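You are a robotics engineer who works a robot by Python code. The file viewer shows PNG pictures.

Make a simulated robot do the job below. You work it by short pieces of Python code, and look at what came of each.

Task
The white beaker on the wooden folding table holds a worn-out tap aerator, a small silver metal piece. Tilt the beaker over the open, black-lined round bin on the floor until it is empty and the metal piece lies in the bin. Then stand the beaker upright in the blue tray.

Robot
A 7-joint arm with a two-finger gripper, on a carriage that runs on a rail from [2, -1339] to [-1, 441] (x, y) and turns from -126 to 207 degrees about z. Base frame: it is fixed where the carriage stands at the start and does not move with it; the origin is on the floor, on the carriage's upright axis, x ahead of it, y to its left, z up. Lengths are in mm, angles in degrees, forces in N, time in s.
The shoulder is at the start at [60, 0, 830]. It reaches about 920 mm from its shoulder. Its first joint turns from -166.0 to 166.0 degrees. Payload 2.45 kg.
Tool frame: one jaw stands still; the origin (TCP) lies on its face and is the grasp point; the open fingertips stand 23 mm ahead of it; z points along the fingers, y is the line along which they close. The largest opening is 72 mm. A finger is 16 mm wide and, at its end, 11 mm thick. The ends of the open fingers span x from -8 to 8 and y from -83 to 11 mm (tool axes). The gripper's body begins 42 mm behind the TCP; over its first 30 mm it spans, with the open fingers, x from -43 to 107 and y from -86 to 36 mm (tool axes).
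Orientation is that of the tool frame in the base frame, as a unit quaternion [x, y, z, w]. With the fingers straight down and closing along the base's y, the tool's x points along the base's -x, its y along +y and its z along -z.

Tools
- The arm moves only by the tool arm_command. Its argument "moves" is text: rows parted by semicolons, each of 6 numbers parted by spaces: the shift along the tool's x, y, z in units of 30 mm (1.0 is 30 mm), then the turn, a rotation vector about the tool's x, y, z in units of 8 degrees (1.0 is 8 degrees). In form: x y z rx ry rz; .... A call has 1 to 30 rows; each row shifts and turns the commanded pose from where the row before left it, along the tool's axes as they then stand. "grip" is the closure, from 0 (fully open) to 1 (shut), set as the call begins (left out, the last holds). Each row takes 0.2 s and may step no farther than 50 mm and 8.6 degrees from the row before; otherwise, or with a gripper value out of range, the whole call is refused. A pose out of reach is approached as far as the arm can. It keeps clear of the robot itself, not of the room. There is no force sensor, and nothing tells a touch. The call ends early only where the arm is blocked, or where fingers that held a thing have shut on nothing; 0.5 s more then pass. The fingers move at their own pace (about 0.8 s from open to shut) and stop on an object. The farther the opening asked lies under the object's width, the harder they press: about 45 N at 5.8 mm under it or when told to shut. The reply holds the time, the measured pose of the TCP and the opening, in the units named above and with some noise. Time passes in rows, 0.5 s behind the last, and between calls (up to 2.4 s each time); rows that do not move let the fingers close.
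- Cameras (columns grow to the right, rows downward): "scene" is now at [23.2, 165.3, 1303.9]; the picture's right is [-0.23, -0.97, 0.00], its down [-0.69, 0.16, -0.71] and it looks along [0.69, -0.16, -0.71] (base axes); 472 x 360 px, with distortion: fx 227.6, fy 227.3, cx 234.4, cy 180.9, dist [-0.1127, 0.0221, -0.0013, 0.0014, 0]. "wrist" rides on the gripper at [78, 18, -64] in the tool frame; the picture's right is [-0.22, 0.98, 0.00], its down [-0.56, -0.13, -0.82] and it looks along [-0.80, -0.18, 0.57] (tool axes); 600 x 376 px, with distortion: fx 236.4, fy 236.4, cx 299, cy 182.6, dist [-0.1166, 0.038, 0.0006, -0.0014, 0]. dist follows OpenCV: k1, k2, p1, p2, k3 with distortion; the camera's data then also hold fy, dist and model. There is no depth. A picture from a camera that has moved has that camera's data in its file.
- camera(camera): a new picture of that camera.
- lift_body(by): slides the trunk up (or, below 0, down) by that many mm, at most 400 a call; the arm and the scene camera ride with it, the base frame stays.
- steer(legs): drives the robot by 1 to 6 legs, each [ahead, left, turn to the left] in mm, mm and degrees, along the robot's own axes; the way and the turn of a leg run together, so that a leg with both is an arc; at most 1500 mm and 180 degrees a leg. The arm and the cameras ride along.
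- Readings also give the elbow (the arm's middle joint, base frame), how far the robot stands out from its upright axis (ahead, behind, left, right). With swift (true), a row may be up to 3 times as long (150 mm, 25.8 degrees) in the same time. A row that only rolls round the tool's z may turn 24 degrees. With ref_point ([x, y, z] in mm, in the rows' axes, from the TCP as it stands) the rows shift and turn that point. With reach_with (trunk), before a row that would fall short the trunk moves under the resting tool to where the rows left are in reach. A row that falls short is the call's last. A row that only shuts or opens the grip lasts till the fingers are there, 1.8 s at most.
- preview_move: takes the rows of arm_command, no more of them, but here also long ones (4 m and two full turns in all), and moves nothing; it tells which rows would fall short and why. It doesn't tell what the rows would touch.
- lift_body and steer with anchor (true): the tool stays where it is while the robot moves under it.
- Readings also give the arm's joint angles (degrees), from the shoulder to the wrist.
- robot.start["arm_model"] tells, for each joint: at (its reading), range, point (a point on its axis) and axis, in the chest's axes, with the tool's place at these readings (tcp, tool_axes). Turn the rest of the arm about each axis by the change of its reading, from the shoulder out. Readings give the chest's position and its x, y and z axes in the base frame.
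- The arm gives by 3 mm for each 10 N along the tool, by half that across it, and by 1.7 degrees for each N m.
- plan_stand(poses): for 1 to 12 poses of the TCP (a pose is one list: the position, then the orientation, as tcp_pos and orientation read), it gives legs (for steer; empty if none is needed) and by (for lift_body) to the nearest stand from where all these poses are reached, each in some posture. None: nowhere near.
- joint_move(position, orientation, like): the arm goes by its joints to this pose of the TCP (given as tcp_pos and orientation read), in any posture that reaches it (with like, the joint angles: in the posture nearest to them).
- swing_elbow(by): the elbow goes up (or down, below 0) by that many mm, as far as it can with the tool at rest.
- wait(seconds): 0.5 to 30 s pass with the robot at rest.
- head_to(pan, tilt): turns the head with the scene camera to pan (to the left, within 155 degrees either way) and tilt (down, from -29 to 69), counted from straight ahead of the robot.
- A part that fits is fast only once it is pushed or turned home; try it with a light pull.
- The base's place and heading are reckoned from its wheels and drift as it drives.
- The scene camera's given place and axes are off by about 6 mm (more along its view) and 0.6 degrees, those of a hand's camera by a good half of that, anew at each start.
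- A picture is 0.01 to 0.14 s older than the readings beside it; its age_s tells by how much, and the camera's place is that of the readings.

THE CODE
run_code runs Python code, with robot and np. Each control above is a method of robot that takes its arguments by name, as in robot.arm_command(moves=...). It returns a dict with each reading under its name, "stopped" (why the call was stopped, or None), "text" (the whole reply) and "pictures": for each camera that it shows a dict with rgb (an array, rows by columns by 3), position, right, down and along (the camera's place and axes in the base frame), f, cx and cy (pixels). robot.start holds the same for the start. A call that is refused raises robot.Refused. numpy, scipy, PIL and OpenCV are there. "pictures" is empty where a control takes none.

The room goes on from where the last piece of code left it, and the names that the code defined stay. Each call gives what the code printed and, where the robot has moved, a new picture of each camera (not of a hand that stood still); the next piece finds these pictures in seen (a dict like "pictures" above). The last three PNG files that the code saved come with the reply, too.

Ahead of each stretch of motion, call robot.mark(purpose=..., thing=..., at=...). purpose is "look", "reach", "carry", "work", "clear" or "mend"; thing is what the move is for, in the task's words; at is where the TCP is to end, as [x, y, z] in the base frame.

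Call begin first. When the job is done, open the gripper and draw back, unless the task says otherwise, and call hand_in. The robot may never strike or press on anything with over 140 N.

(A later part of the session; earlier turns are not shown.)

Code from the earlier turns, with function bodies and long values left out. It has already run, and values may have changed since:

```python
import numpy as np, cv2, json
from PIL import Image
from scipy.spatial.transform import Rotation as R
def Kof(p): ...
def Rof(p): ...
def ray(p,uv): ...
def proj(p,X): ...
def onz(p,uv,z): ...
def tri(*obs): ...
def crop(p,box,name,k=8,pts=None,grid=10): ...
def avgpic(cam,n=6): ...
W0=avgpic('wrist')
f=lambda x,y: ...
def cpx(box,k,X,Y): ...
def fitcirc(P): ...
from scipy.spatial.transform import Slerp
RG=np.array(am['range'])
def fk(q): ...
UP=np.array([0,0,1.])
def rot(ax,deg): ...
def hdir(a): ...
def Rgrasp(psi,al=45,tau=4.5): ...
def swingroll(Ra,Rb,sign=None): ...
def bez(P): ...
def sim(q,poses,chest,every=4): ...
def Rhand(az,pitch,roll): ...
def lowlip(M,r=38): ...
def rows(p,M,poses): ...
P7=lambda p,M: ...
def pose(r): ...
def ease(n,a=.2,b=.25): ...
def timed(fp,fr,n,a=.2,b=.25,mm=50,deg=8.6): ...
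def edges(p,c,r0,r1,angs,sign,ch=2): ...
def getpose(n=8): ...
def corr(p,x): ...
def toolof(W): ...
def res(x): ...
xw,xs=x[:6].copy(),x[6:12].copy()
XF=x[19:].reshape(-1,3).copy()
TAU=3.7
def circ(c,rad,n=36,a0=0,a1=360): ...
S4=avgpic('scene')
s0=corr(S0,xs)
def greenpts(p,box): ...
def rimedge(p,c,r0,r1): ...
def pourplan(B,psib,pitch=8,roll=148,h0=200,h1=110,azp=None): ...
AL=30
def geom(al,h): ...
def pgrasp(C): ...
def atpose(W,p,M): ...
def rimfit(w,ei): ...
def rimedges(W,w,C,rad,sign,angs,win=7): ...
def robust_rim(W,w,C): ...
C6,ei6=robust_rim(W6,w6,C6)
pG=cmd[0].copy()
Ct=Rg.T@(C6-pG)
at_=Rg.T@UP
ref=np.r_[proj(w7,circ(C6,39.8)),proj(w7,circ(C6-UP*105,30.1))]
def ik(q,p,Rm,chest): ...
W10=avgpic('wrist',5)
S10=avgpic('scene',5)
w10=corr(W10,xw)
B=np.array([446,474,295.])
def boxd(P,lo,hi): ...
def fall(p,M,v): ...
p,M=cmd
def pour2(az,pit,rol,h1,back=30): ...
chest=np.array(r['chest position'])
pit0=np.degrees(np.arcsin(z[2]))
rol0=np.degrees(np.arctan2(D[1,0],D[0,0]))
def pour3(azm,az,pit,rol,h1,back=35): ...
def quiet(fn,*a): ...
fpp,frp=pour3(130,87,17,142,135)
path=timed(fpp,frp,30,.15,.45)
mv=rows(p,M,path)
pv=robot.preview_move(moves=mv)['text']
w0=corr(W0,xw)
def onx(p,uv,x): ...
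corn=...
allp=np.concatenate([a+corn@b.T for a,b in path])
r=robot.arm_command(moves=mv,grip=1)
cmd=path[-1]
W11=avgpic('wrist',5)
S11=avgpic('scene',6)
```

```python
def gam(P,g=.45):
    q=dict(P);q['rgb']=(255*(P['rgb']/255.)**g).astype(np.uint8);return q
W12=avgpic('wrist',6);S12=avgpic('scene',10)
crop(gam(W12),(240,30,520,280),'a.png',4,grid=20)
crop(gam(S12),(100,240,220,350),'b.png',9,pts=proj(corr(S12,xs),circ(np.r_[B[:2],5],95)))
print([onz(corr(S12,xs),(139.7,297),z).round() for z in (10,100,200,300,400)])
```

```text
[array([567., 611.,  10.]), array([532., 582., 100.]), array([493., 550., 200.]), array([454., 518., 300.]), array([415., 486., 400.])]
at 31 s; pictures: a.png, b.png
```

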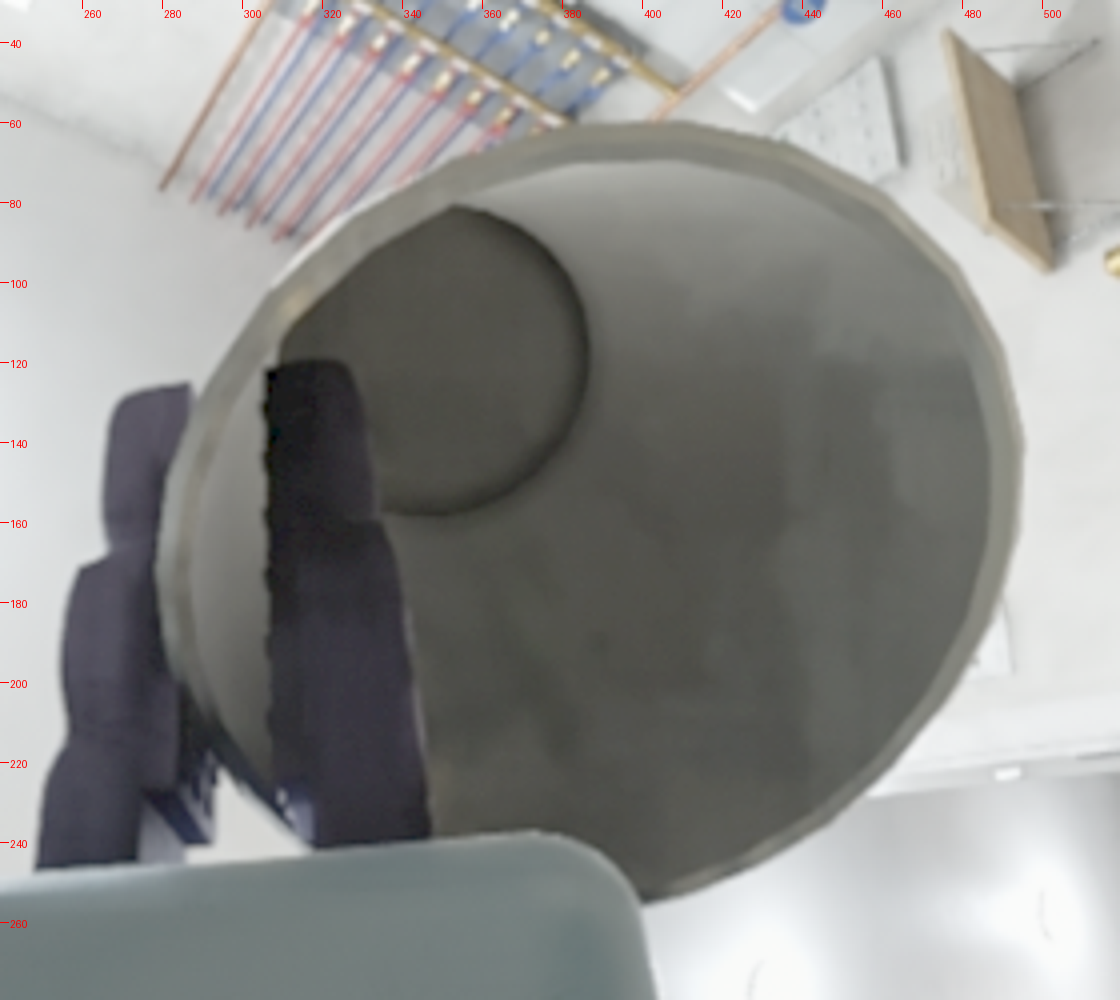

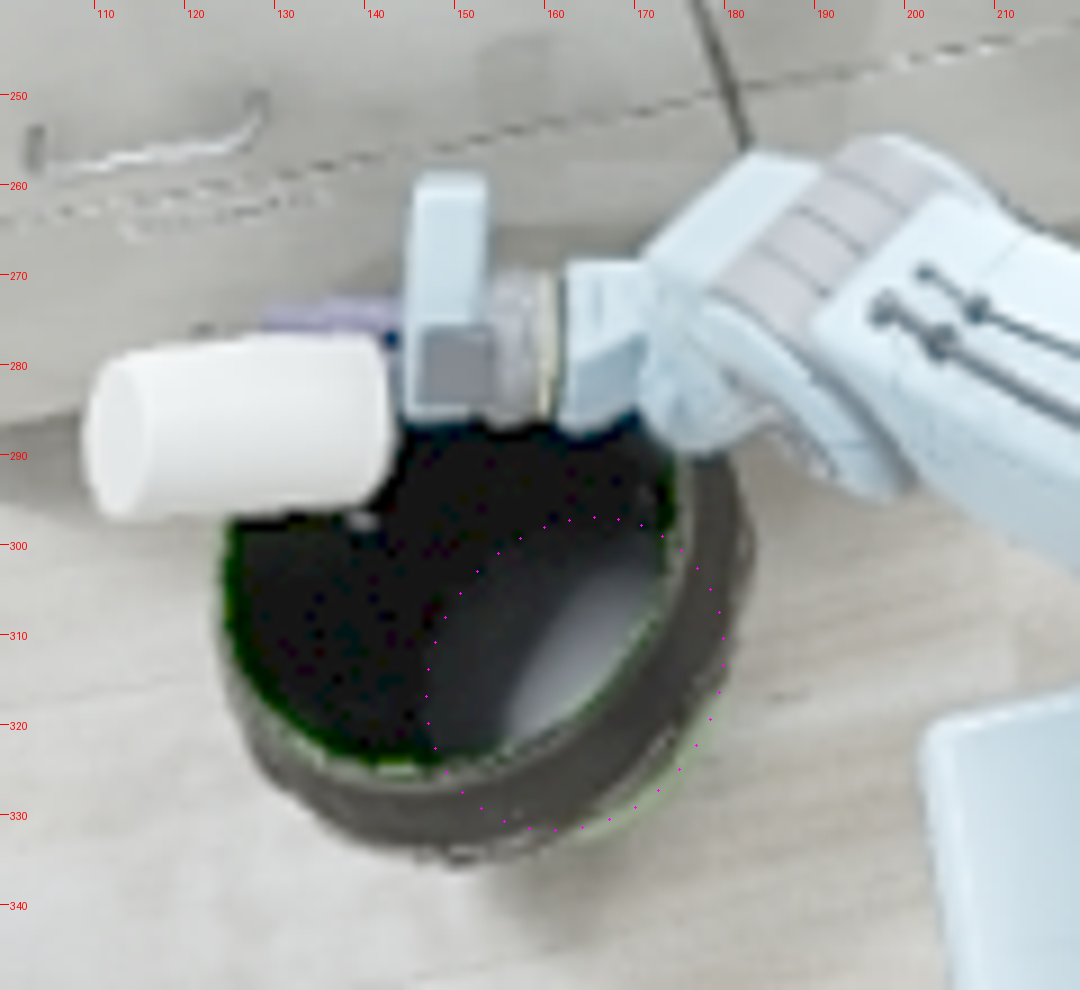

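```python
p,M=cmd
print('camera corner px',proj(corr(S12,xs),[p+M@[78,18,-64],p+M@[95,36,-50]]).round())
def ik(q,p,Rm,chest):
    q=np.array(q,float);Wt=np.diag([1,1,.7,1,1,1,1.])
    for it in range(100):
        P,M,pts,axs=fk(q)
        e=np.r_[(p-chest-P)/300,R.from_matrix(Rm@M.T).as_rotvec()]
        if np.linalg.norm(e)<1e-4:break
        J=np.array([np.r_[np.cross(axs[i],P-pts[i])/300,axs[i]] for i in range(7)]).T
        dq=Wt@J.T@np.linalg.solve(J@Wt@J.T+1e-3*np.eye(6),e)
        q=np.clip(q+np.degrees(dq),RG[:,0],RG[:,1])
    return q,np.linalg.norm(e),pts+chest
mask=np.zeros((376,600),np.uint8)
cv2.fillPoly(mask,[ref[:36].round().astype(np.int32)],1)
for pl in ([(266,127),(330,118),(348,242),(248,250)],[(95,258),(400,237),(420,376),(50,376)]): cv2.fillPoly(mask,[np.array(pl,np.int32)],1)
def vis(p,M):
    w=atpose(W10,p,M);P=np.r_[circ(np.r_[B[:2],15],80),circ(np.r_[B[:2],15],40,12)];uv=proj(w,P).round().astype(int);o=w['position'];n=0
    for X,(u,v) in zip(P,uv):
        k=X+(o-X)*(B[2]-X[2])/(o[2]-X[2])
        n+=(0<=u<600 and 0<=v<376 and not mask[v,u] and np.linalg.norm(k-B)<118)
    return n/len(P)
T=XF[:4].mean(0);print('tray',T)
Rt=Rgrasp(40,AL,TAU);pt=np.array([T[0]-3,T[1],C6[2]+4])-Rt@Ct;print(pt)
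for pm,az in (([490,330,800],75),([480,330,750],90),([490,350,720],100),([470,330,800],100)):
    pm=np.array(pm,float);Rm=Rgrasp(az,AL,TAU);print('-----',pm,az,vis(pm,Rm))
    fa=bez([[87],[135],[az-6.4]])
    fr=lambda s:Rhand(fa(s)[0],17+(pit0-17)*s,142+(rol0-142)*s)
    pa=timed(bez([p,[420,450,600],pm]),fr,26,.2,.2)
    pb_=timed(bez([pm,[480,280,1090],pt+[-150,20,75],pt+[0,0,45]]),lambda s:Rgrasp(az+(40-az)*np.clip((s-.25)/.7,0,1),AL,TAU),18)
    q=sim(r['joint angles'],pa+pb_,chest,6)
    allp=np.concatenate([a+corn@b.T for a,b in pa]);print('hand',allp.min(0).round(),allp.max(0).round())
    print(robot.preview_move(moves=rows(p,M,pa+pb_[4::5]+[(pt,Rt)]))['text'])
```

```text
camera corner px [[149. 278.]
 [146. 281.]]
tray [805.49444981 157.66813602 930.95332445]
[783.7867004  180.82834111 993.67857674]
----- [490. 330. 800.] 75 1.0
0 [465. 487. 487.] [-38. 118.  -0.  39.  98. 111. 123.] err 0.000 elb [328. 211. 717.] wr [458. 313. 435.]
6 [452. 468. 537.] [-39. 100.  -9.  65.  84. 111.  92.] err 0.000 elb [368. 245. 833.] wr [490. 291. 533.]
12 [448. 437. 607.] [-43.  82. -16.  87.  81.  99.  61.] err 0.000 elb [367. 268. 961.] wr [499. 271. 662.]
18 [460. 390. 696.] [-50.  63. -27. 106.  88.  80.  36.] err 0.000 elb [ 315.  280. 1091.] wr [477. 249. 809.]
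24 [489. 332. 796.] [-62.  48. -42. 114.  84.  53.  41.] err 0.000 elb [ 234.  272. 1189.] wr [457. 245. 952.]
30 [499. 302. 924.] [-64.  34. -50. 111.  59.  56.  59.] err 0.000 elb [ 194.  210. 1263.] wr [ 465.  217. 1081.]
36 [ 614.  227. 1051.] [-53.  35. -58.  87.  40.  73.  82.] err 0.000 elb [ 235.  182. 1260.] wr [ 556.  156. 1208.]
42 [ 778.  182. 1040.] [-30.  57. -59.  45.  42.  86. 104.] err 0.000 elb [ 380.  147. 1145.] wr [ 702.  131. 1197.]
43 [ 784.  181. 1039.] [-29.  58. -59.  43.  42.  86. 105.] err 0.000 elb [ 387.  141. 1139.] wr [ 708.  130. 1196.]
max step 7.8
hand [368. 233. 340.] [600. 479. 964.]
rows 30 max step 160.1 mm 18.5 deg
every row is in reach
----- [480. 330. 750.] 90 1.0
0 [465. 487. 487.] [-38. 118.  -0.  39.  98. 111. 123.] err 0.000 elb [328. 211. 717.] wr [458. 313. 435.]
6 [451. 468. 535.] [-39. 100.  -9.  64.  84. 111.  93.] err 0.000 elb [367. 244. 831.] wr [491. 291. 532.]
12 [446. 436. 597.] [-42.  84. -16.  84.  78.  99.  61.] err 0.000 elb [368. 266. 949.] wr [505. 274. 653.]
18 [455. 390. 670.] [-48.  67. -25. 102.  81.  82.  33.] err 0.000 elb [ 330.  278. 1066.] wr [490. 253. 783.]
24 [479. 332. 747.] [-57.  54. -38. 112.  82.  60.  24.] err 0.000 elb [ 266.  278. 1155.] wr [470. 239. 903.]
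30 [492. 303. 892.] [-59.  37. -45. 110.  57.  63.  41.] err 0.000 elb [ 222.  216. 1246.] wr [ 482.  212. 1049.]
36 [ 606.  230. 1046.] [-52.  35. -57.  87.  39.  77.  72.] err 0.000 elb [ 240.  178. 1260.] wr [ 560.  151. 1203.]
42 [ 777.  182. 1040.] [-31.  57. -61.  46.  43.  86. 103.] err 0.000 elb [ 380.  150. 1144.] wr [ 701.  131. 1197.]
43 [ 784.  181. 1039.] [-29.  58. -61.  43.  43.  87. 104.] err 0.000 elb [ 387.  143. 1137.] wr [ 708.  130. 1196.]
max step 7.6
hand [369. 238. 340.] [602. 478. 914.]
rows 30 max step 176.7 mm 27.1 deg
every row is in reach
----- [490. 350. 720.] 100 1.0
0 [465. 487. 487.] [-38. 118.  -0.  39.  98. 111. 123.] err 0.000 elb [328. 211. 717.] wr [458. 313. 435.]
6 [452. 469. 535.] [-39. 100.  -9.  63.  83. 111.  93.] err 0.000 elb [367. 244. 830.] wr [494. 292. 533.]
12 [448. 440. 592.] [-42.  85. -16.  81.  76.  99.  62.] err 0.000 elb [369. 266. 942.] wr [513. 280. 649.]
18 [460. 400. 655.] [-47.  70. -24.  96.  77.  82.  34.] err 0.000 elb [ 338.  279. 1047.] wr [508. 267. 769.]
24 [489. 352. 718.] [-55.  59. -35. 105.  76.  63.  20.] err 0.000 elb [ 288.  284. 1124.] wr [496. 259. 874.]
30 [498. 314. 875.] [-56.  41. -42. 106.  54.  68.  33.] err 0.000 elb [ 243.  223. 1228.] wr [ 504.  223. 1032.]
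36 [ 606.  232. 1044.] [-50.  36. -55.  86.  38.  80.  66.] err 0.000 elb [ 247.  174. 1257.] wr [ 567.  149. 1201.]
42 [ 777.  182. 1040.] [-31.  57. -62.  46.  44.  86. 103.] err 0.000 elb [ 379.  151. 1144.] wr [ 700.  131. 1197.]
43 [ 784.  181. 1039.] [-29.  59. -61.  43.  44.  87. 104.] err 0.000 elb [ 387.  144. 1136.] wr [ 708.  130. 1196.]
max step 7.6
hand [377. 243. 340.] [606. 478. 884.]
rows 30 max step 187.8 mm 32.4 deg
every row is in reach
----- [470. 330. 800.] 100 1.0
0 [465. 487. 487.] [-38. 118.  -0.  39.  98. 111. 123.] err 0.000 elb [328. 211. 717.] wr [458. 313. 436.]
6 [451. 468. 539.] [-39. 100.  -9.  65.  83. 111.  92.] err 0.000 elb [368. 245. 835.] wr [493. 291. 537.]
12 [444. 435. 610.] [-42.  82. -16.  85.  75. 100.  60.] err 0.000 elb [368. 267. 962.] wr [509. 276. 668.]
18 [450. 389. 698.] [-48.  63. -25. 102.  74.  82.  33.] err 0.000 elb [ 326.  270. 1090.] wr [497. 256. 813.]
24 [469. 332. 796.] [-56.  47. -37. 111.  68.  62.  25.] err 0.000 elb [ 256.  252. 1193.] wr [476. 239. 952.]
30 [492. 297. 940.] [-56.  33. -44. 105.  44.  71.  39.] err 0.000 elb [ 219.  189. 1264.] wr [ 498.  206. 1097.]
36 [ 618.  225. 1052.] [-48.  36. -54.  83.  37.  80.  70.] err 0.000 elb [ 254.  170. 1256.] wr [ 576.  144. 1209.]
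42 [ 777.  182. 1040.] [-30.  57. -60.  46.  43.  86. 103.] err 0.000 elb [ 379.  149. 1145.] wr [ 701.  131. 1197.]
43 [ 784.  181. 1039.] [-29.  58. -60.  43.  43.  87. 104.] err 0.000 elb [ 387.  143. 1138.] wr [ 708.  130. 1196.]
max step 7.3
hand [368. 223. 340.] [602. 478. 964.]
rows 30 max step 157.3 mm 29.6 deg
every row is in reach
at 31 s; pictures: scene, wrist
```

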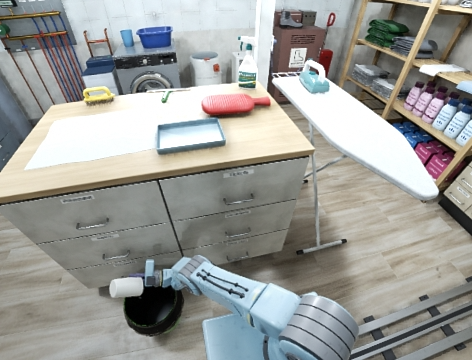

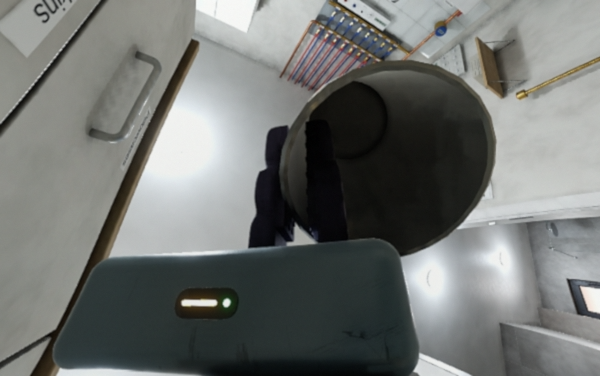

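```python
r=robot.wait(seconds=1.0);print(r['t'],r['width'],r['tcp_pos'])
S13=avgpic('scene',8);W13=avgpic('wrist',3)
crop(gam(S13),(100,240,220,350),'b.png',9,pts=proj(corr(S13,xs),circ(np.r_[B[:2],5],95)))
crop(gam(W13),(240,30,520,280),'a.png',3,grid=20)
```

```text
32.4 8.3 [465.4, 486.9, 485.7]
at 32 s; pictures: scene, wrist, b.png, a.png
```

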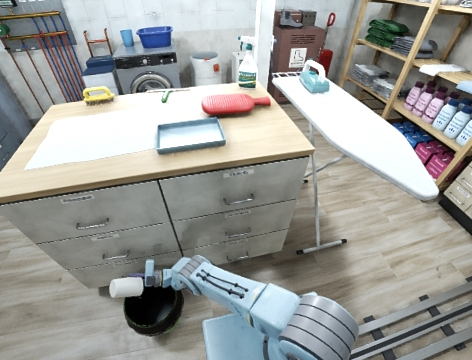

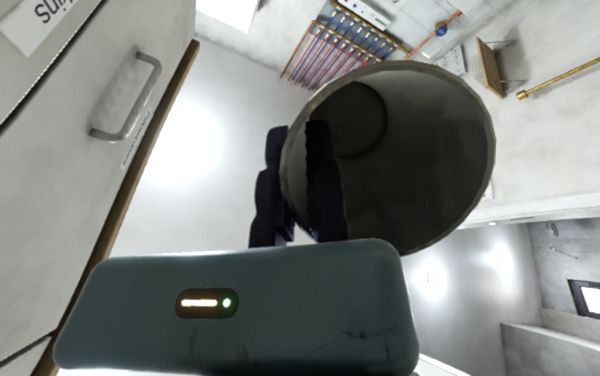

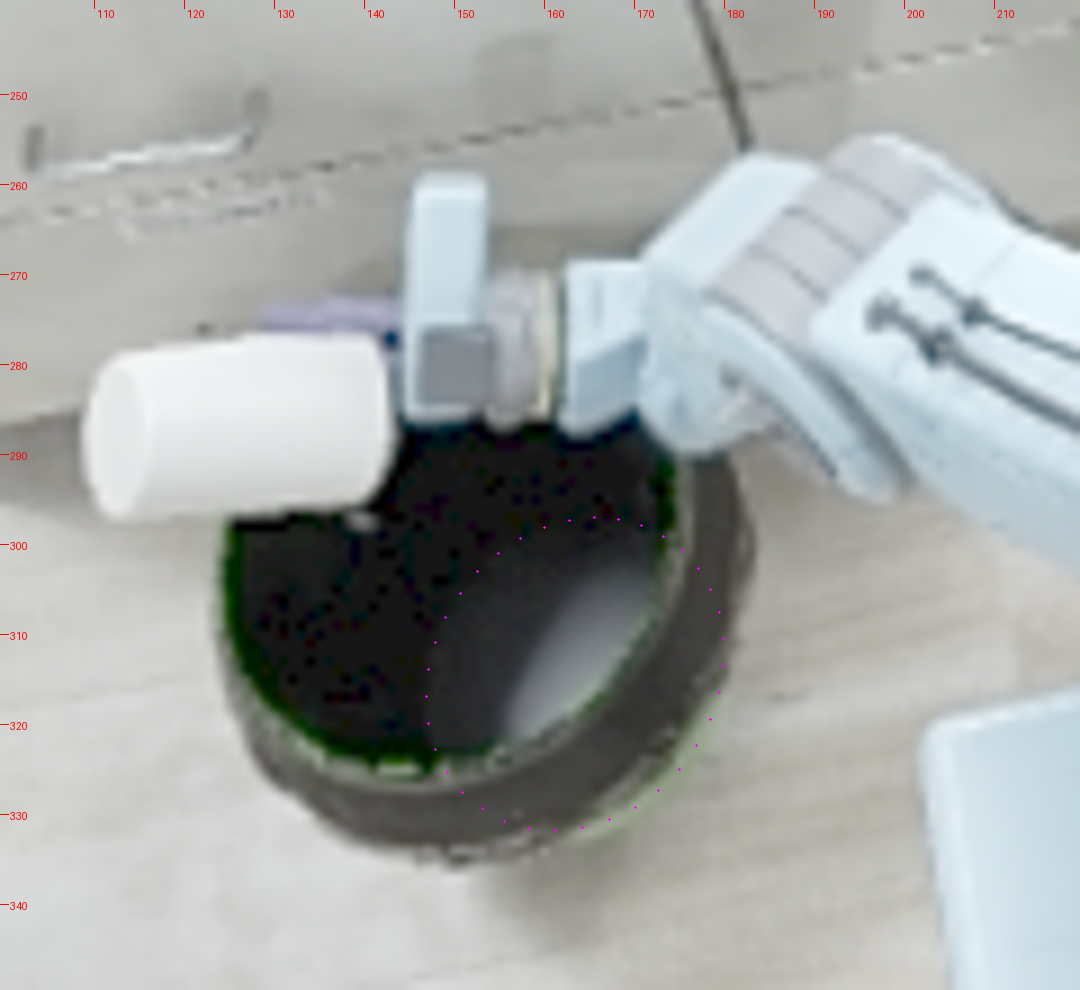

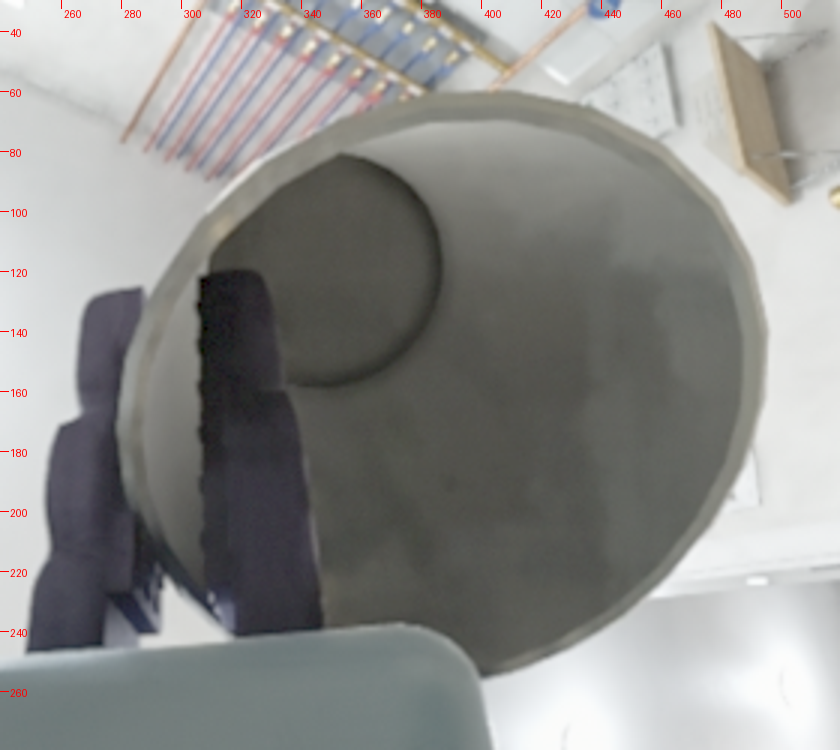

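```python
p,M=cmd
pm=np.array([475,335,770.]);az=90
fa=bez([[87],[130],[az-6.38]])
fr=lambda s:Rhand(fa(s)[0],17+(pit0-17)*s,142+(rol0-142)*s)
path=timed(bez([p,[395,450,600],pm]),fr,25,.2,.2)
allp=np.concatenate([a+corn@b.T for a,b in path]);print('hand',allp.min(0).round(),allp.max(0).round(),allp[allp[:,0].argmax()].round(),vis(*path[-1]))
mv=rows(p,M,path);pv=robot.preview_move(moves=mv)['text'];print(pv)
assert pv.startswith('every') and allp[:,0].max()<595
robot.mark(purpose='carry',thing='white beaker to the blue tray',at=[float(v) for v in pt])
r=robot.arm_command(moves=mv,grip=1);print(r['text']);cmd=path[-1]
W14=avgpic('wrist',6);S14=avgpic('scene',6);w14=corr(W14,xw)
crop(gam(W14,.6),(210,0,380,140),'a.png',8,pts=np.r_[proj(w14,circ(B,121)),proj(w14,circ(np.r_[B[:2],5],95))])
crop(gam(S14),(100,240,220,350),'b.png',9)
```

```text
hand [354. 243. 340.] [585. 478. 934.] [585. 362. 615.] 1.0
rows 25 max step 21.4 mm 7.4 deg
every row is in reach
t: 37.7
tcp_pos: [473.2, 335.3, 771.0]
orientation: [0.675, 0.691, 0.204, -0.157]
width: 8.3
joint angles: [-64.4, 54.4, -46.9, 113.0, 79.2, 65.9, 25.6]
elbow: [231.0, 299.9, 1153.7]
joints allow a turn about the tool's z of: [150.0, -200.0]
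trunk travel left (down, up): [-423.0, 167.0]
robot x, y, heading: [0.6, -1.4, 0.1]
stands out: [524.0, 228.0, 651.0, 1549.0]
chest position: [-0.1, -0.0, 940.5]
chest axes: [[1.0, 0.0, 0.0], [0.0, 1.0, 0.0001], [0.0, -0.0001, 1.0]]
head pan, tilt: [-13.1, 45.0]
at 38 s; pictures: scene, wrist, a.png, b.png
```

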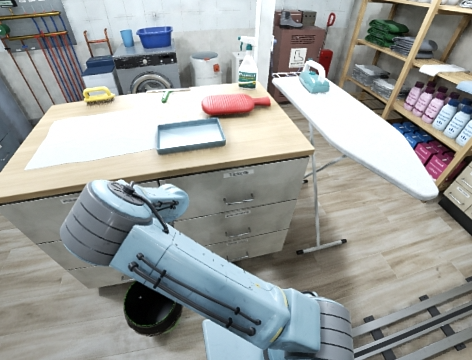

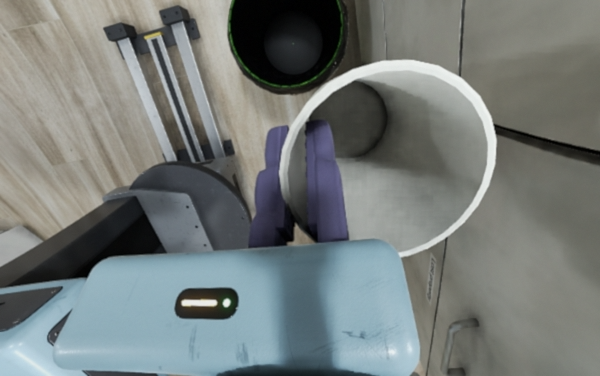

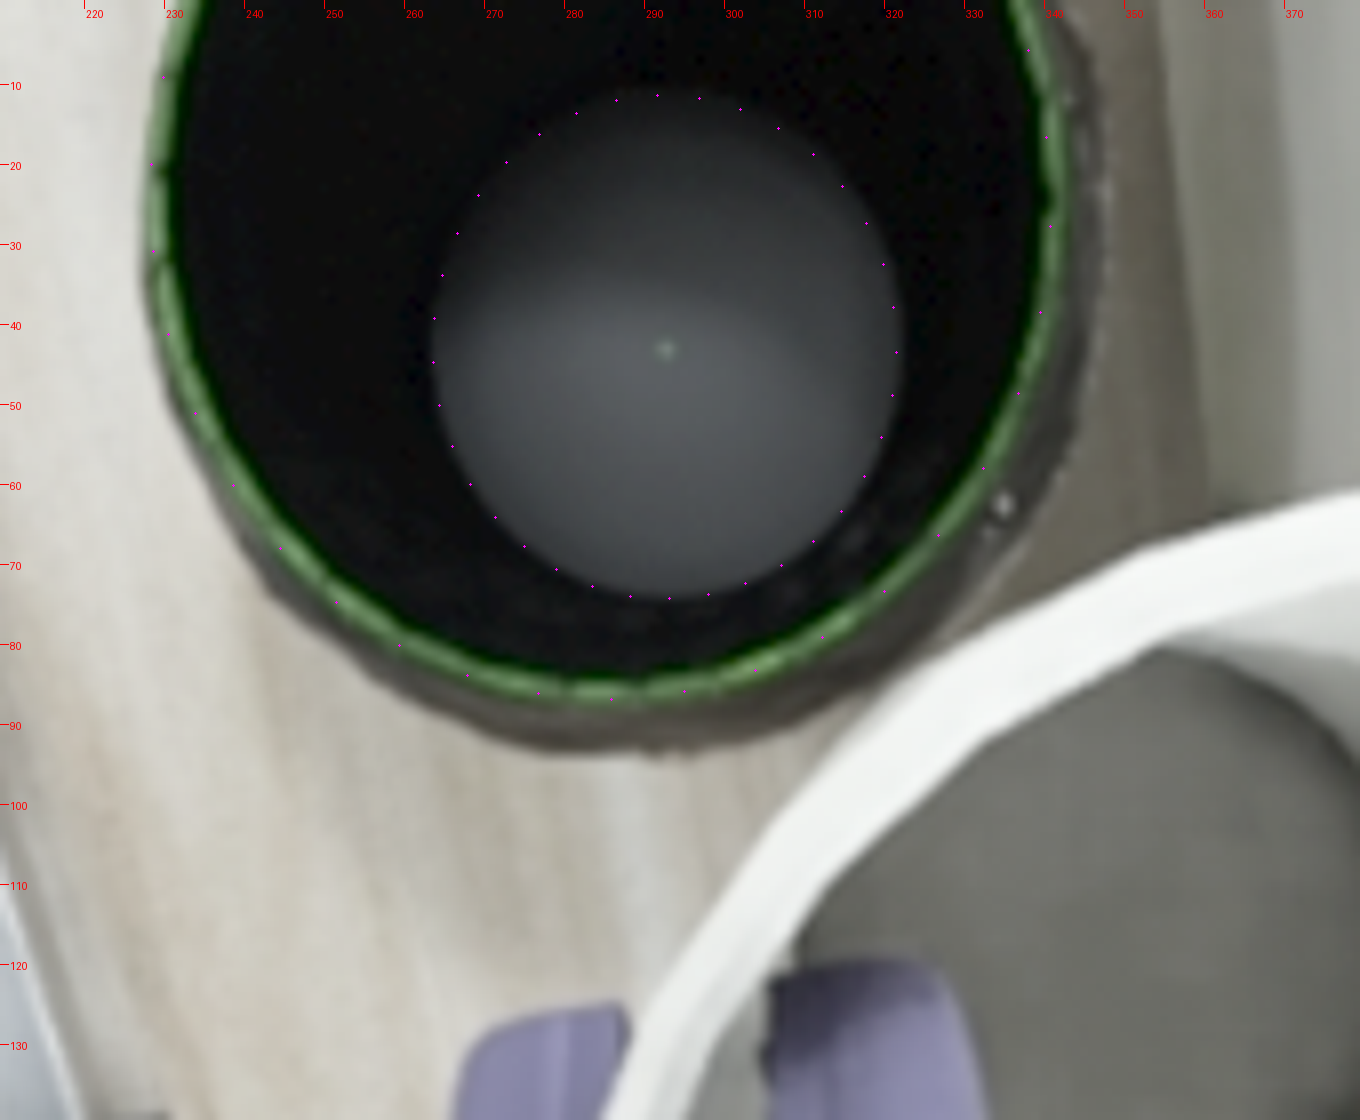

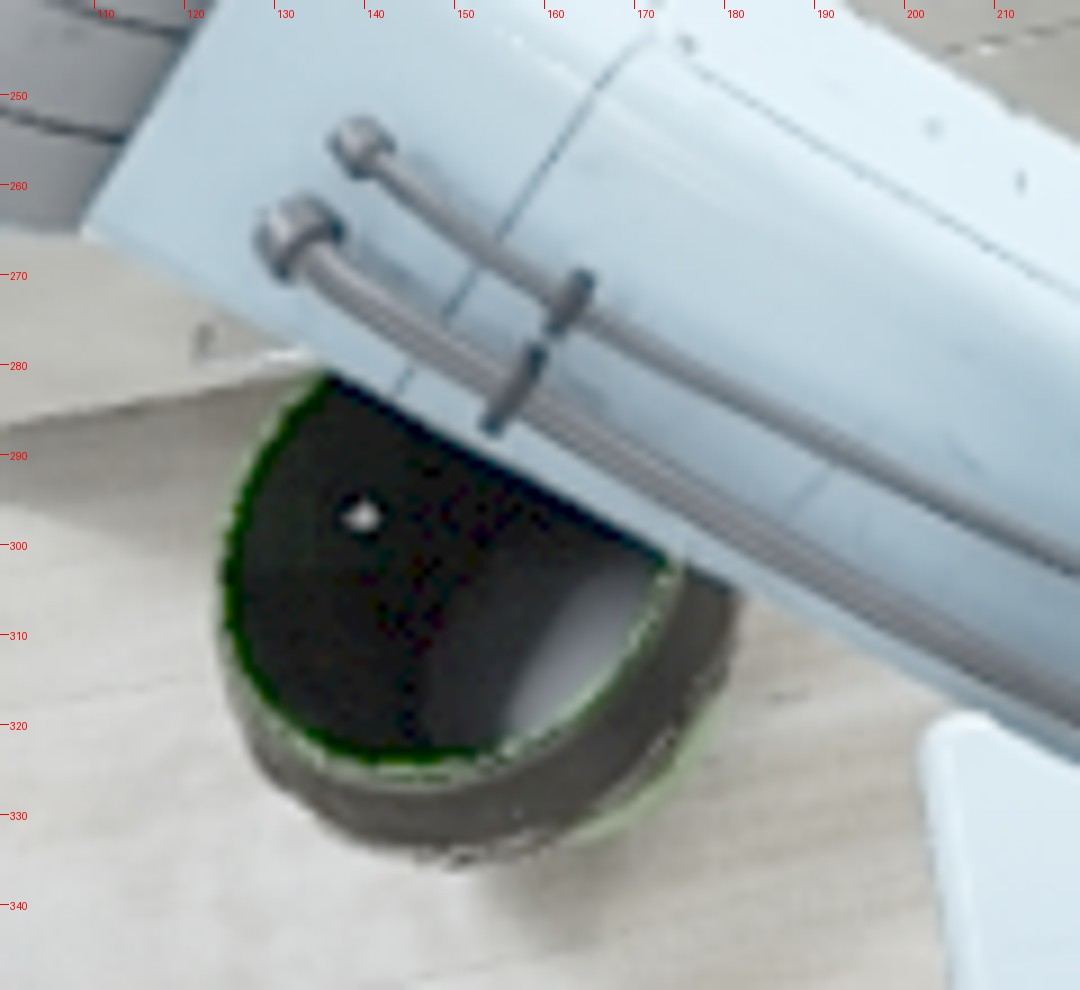

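```python
s14=corr(S14,xs)
for z in (0,50,100,130,150,170,200,250,300):
    X=onz(s14,(139.7,296.8),z);print(X.round(),'r',np.linalg.norm((X-B)[:2]).round(),'in W14',proj(w14,X)[0].round(),'in W10',proj(w10,X)[0].round())
print('dot',onz(w14,(292.8,43.1),8).round(),'in W10',proj(w10,onz(w14,(292.8,43.1),8)).round())
A=np.concatenate([gam(S)['rgb'][250:360,90:230] for S in (S4,S10,S14)],1)
Image.fromarray(A).resize((A.shape[1]*4,A.shape[0]*4),Image.BICUBIC).save('a.png')
crop(gam(W14,.7),(0,0,600,376),'b.png',3,grid=20)
crop(gam(S14,.6),(128,287,152,307),'c.png',30,grid=4)
print(S14['rgb'][294:301,136:144].mean(2).round())
```

```text
[573. 614.   0.] r 189.0 in W14 [324. -13.] in W10 [404.  24.]
[553. 598.  50.] r 164.0 in W14 [319. -11.] in W10 [402.  27.]
[534. 582. 100.] r 139.0 in W14 [314.  -9.] in W10 [400.  30.]
[522. 573. 130.] r 125.0 in W14 [310.  -7.] in W10 [398.  33.]
[514. 566. 150.] r 115.0 in W14 [308.  -6.] in W10 [397.  35.]
[506. 560. 170.] r 105.0 in W14 [305.  -5.] in W10 [395.  37.]
[495. 550. 200.] r 90.0 in W14 [301.  -3.] in W10 [393.  41.]
[475. 534. 250.] r 67.0 in W14 [293.   0.] in W10 [388.  48.]
[456. 518. 300.] r 45.0 in W14 [284.   4.] in W10 [381.  57.]
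dot [448. 476.   8.] in W10 [[339.  84.]]
[[  1.   2.   2.   1.   1.   1.   1.   1.]
 [  1.   2.   0.   0.   7.   1.   1.   1.]
 [  2.   1.   1.  15.  57.  21.   0.   1.]
 [  2.   1.  17.  57. 109.  51.   4.   1.]
 [  2.   1.   4.  24.  40.  17.   1.   1.]
 [  2.   2.   2.   1.   1.   0.   1.   1.]
 [  2.   2.   2.   2.   1.   1.   1.   1.]]
at 38 s; pictures: a.png, b.png, c.png
```

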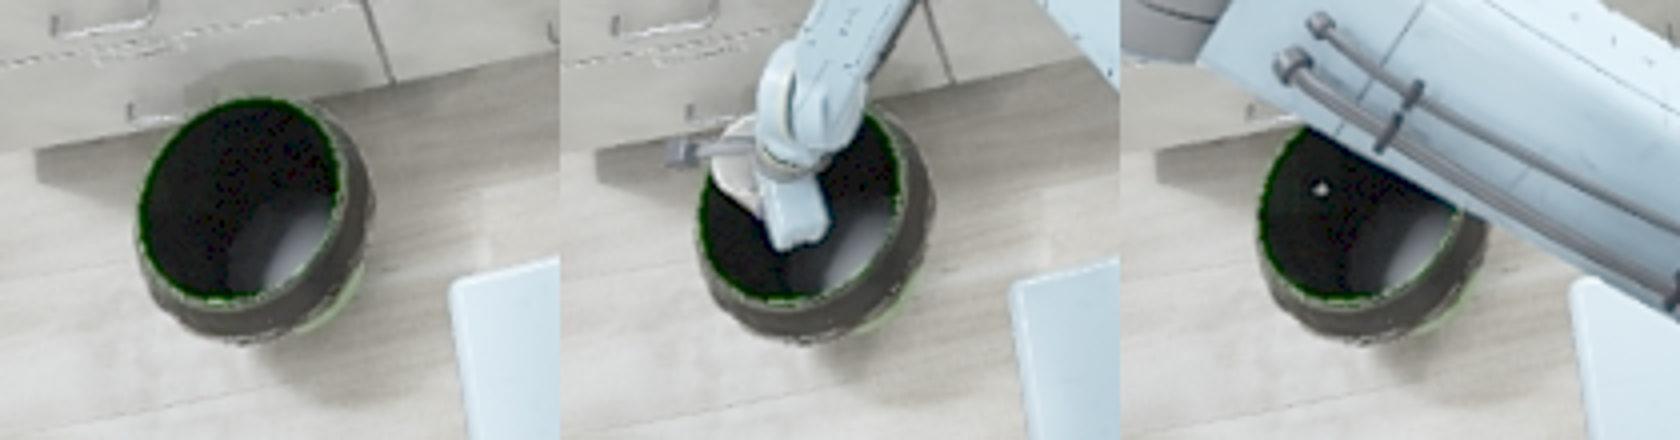

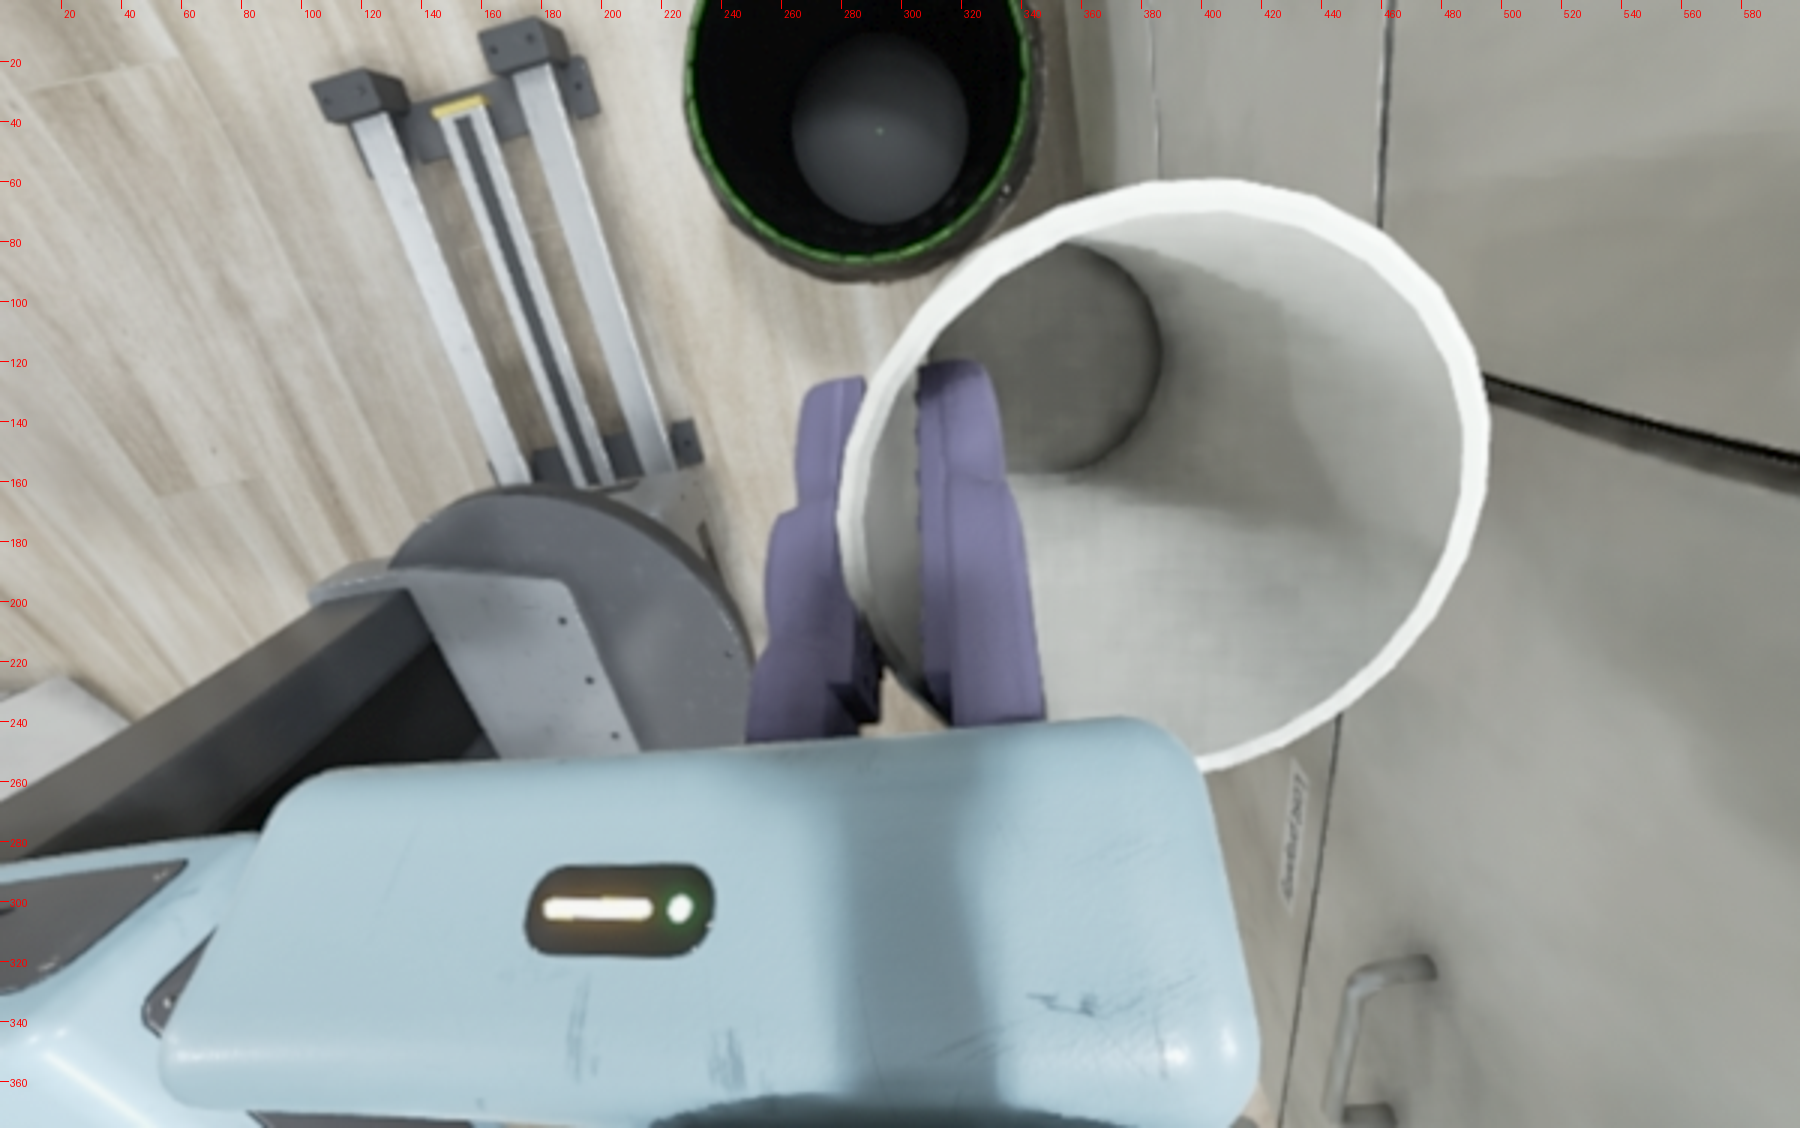

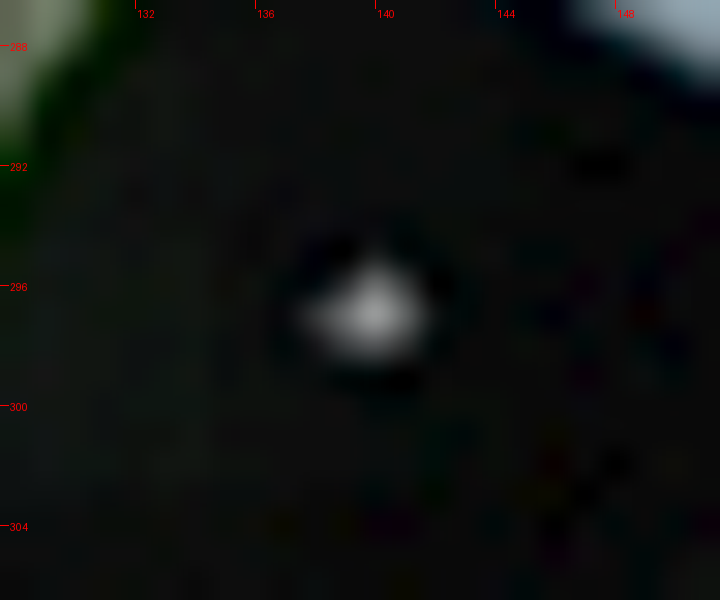

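```python
p,M=cmd
p2=np.array([482,325,915.]);R2=Rgrasp(88,AL,TAU);sl=Slerp([0,1],R.from_matrix([M,R2]))
print(proj(atpose(W14,p2,R2),[[506,560,170],[456,518,300]]).round())
path=timed(bez([p,p2]),lambda s:sl(min(s,1)).as_matrix(),6,.4,.4)
r=robot.arm_command(moves=rows(p,M,path),grip=1);print(r['text']);cmd=path[-1]
W15=avgpic('wrist',8);w15=corr(W15,xw);S15=avgpic('scene',4)
crop(gam(W15,.6),(230,0,360,100),'a.png',10,pts=proj(w15,[onz(s14,(139.7,296.8),z) for z in (0,100,250,300)]))
```

```text
[[301.   8.]
 [285.  17.]]
rows 6 max step 33.8 mm 0.5 deg
t: 39.3
tcp_pos: [480.5, 326.3, 916.1]
orientation: [0.686, 0.681, 0.206, -0.155]
width: 8.3
joint angles: [-70.1, 39.9, -57.7, 109.4, 57.8, 69.8, 44.1]
elbow: [185.2, 248.2, 1237.3]
joints allow a turn about the tool's z of: [170.0, -330.0]
trunk travel left (down, up): [-423.0, 167.0]
robot x, y, heading: [0.6, -1.4, 0.1]
stands out: [529.0, 228.0, 651.0, 1549.0]
chest position: [-0.1, 0.1, 940.1]
chest axes: [[1.0, 0.0, 0.0], [0.0, 1.0, 0.0], [0.0, 0.0, 1.0]]
head pan, tilt: [-13.1, 45.0]
at 39 s; pictures: scene, wrist, a.png
```

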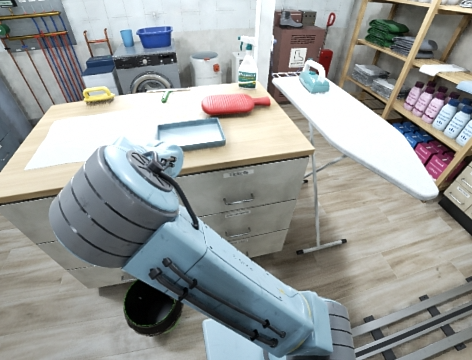

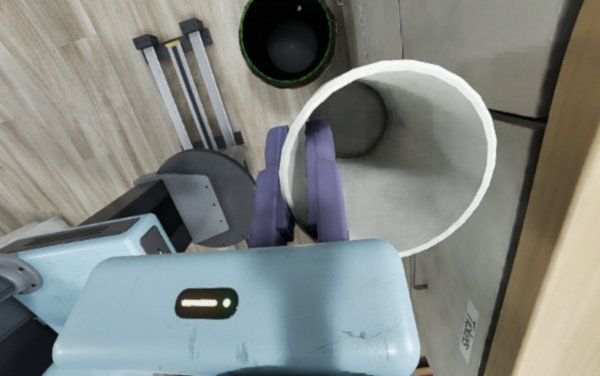

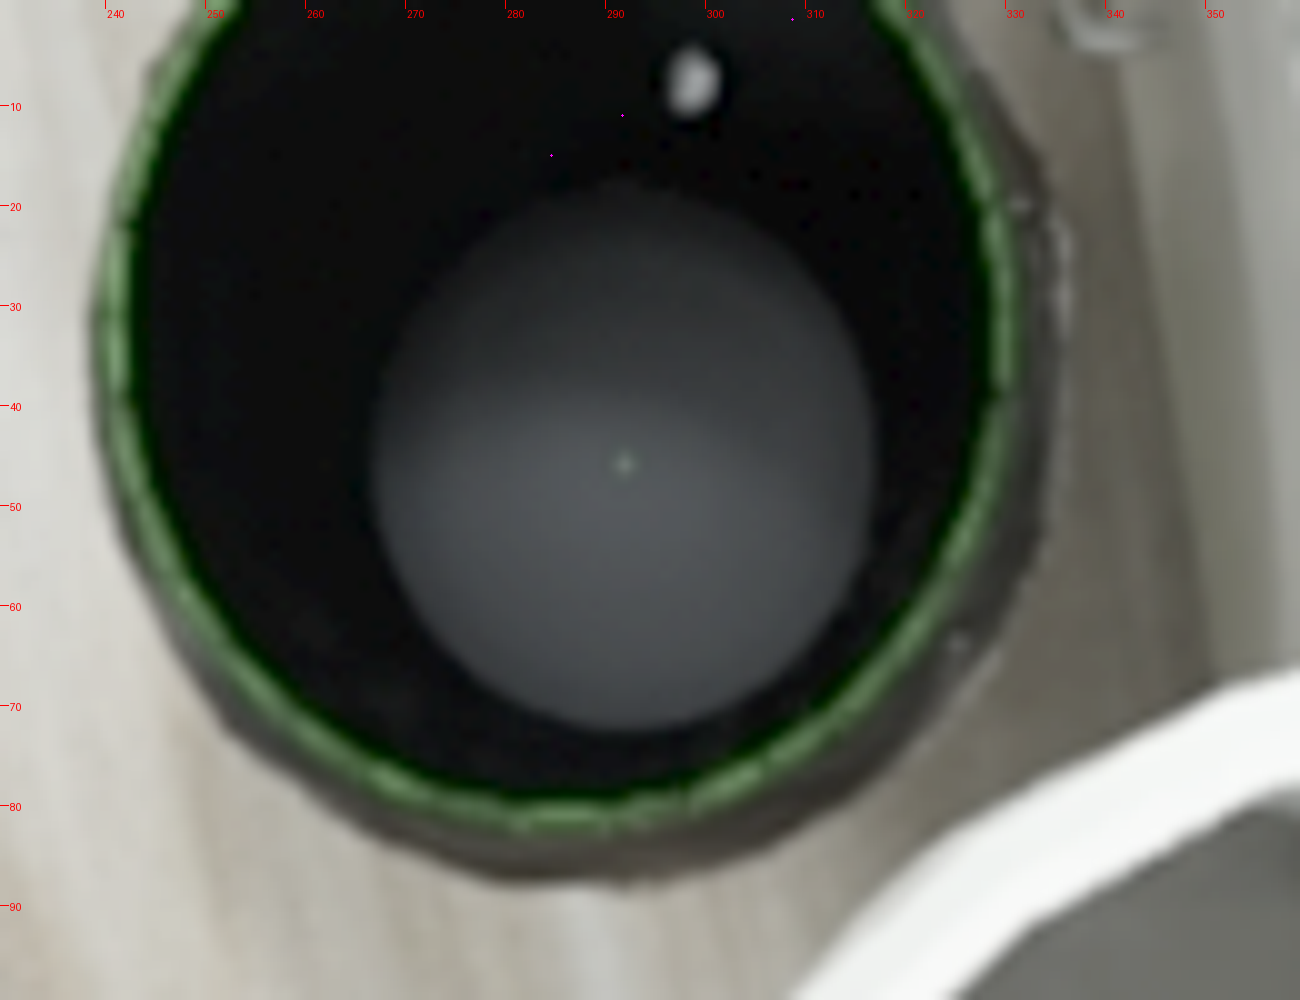

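```python
print('aerator',tri((w15,(298.8,7.7)),(s14,(139.8,296.9))))
p,M=cmd
Rt=Rgrasp(40,AL,TAU);pt=np.r_[(np.array([T[0]-3,T[1],0])-Rt@Ct)[:2],pG[2]+3.5]
pe=pt+UP*14
fp=bez([p,[485,315,1090],[560,260,1100],pt+[-60,10,70],pt+[0,0,85],pe])
path=timed(fp,lambda s:Rgrasp(88+(40-88)*(.5-.5*np.cos(np.pi*np.clip((s-.05)/.85,0,1))),AL,TAU),19,.2,.45)
for a,b in path:
    c=a+b@Ct;print(a.round(),'beaker front x %.0f back x %.0f bottom z %.0f'%(c[0]+36,c[0]-36,c[2]-109))
mv=rows(p,M,path);pv=robot.preview_move(moves=rows(p,M,path+[(pt,Rt),(pt-80*Rt[:,2],Rt)]))['text'];print(pv)
ok=all(((a+b@Ct)[0]+40<600 or (a+b@Ct)[2]-109>950 or (a+b@Ct)[0]-36>745) for a,b in path);print(ok)
assert ok and pv.startswith('every')
robot.mark(purpose='carry',thing='white beaker to the blue tray',at=[float(v) for v in pt])
r=robot.arm_command(moves=mv,grip=1);print(r['text']);cmd=path[-1];print(cmd[0])
W16=avgpic('wrist',4);S16=avgpic('scene',4)
crop(W16,(0,0,600,376),'a.png',3,pts=np.r_[ref,proj(corr(W16,xw),XF[:4])],grid=20)
crop(S16,(130,70,260,170),'b.png',9)
```

```text
aerator (array([496.5, 551.3, 193.7]), [array([-0.1, -0.2]), array([ 0.1, -0. ])])
[482. 325. 922.] beaker front x 548 back x 476 bottom z 833
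[483. 323. 942.] beaker front x 549 back x 477 bottom z 853
[487. 319. 971.] beaker front x 553 back x 481 bottom z 882
[ 496.  312. 1004.] beaker front x 562 back x 490 bottom z 914
[ 512.  300. 1032.] beaker front x 578 back x 506 bottom z 942
[ 535.  287. 1052.] beaker front x 600 back x 528 bottom z 963
[ 560.  273. 1064.] beaker front x 625 back x 553 bottom z 975
[ 586.  259. 1071.] beaker front x 650 back x 578 bottom z 982
[ 613.  246. 1074.] beaker front x 676 back x 604 bottom z 985
[ 639.  234. 1075.] beaker front x 701 back x 629 bottom z 985
[ 666.  222. 1074.] beaker front x 727 back x 655 bottom z 984
[ 693.  211. 1071.] beaker front x 752 back x 680 bottom z 981
[ 719.  201. 1066.] beaker front x 777 back x 705 bottom z 977
[ 743.  193. 1059.] beaker front x 800 back x 728 bottom z 970
[ 764.  186. 1049.] beaker front x 819 back x 747 bottom z 960
[ 778.  182. 1034.] beaker front x 833 back x 761 bottom z 945
[ 783.  181. 1020.] beaker front x 838 back x 766 bottom z 930
[ 784.  181. 1010.] beaker front x 838 back x 766 bottom z 921
[ 784.  181. 1007.] beaker front x 838 back x 766 bottom z 918
rows 19 max step 34.3 mm 5.0 deg
rows 21 max step 80.0 mm 5.0 deg
every row is in reach
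True
t: 43.4
tcp_pos: [780.7, 183.6, 1009.7]
orientation: [0.904, 0.339, 0.254, -0.056]
width: 8.3
joint angles: [-33.5, 61.9, -70.2, 49.4, 52.7, 87.5, 98.7]
elbow: [380.6, 168.9, 1120.0]
joints allow a turn about the tool's z of: [80.0, -310.0]
trunk travel left (down, up): [-423.0, 167.0]
robot x, y, heading: [0.6, -1.4, 0.1]
stands out: [838.0, 228.0, 651.0, 1549.0]
chest position: [1.3, 0.3, 941.5]
chest axes: [[1.0, 0.0, -0.0001], [0.0, 1.0, 0.0], [0.0001, 0.0, 1.0]]
head pan, tilt: [-13.1, 45.0]
[ 783.7867004   180.82834111 1007.17857674]
at 43 s; pictures: scene, wrist, a.png, b.png
```

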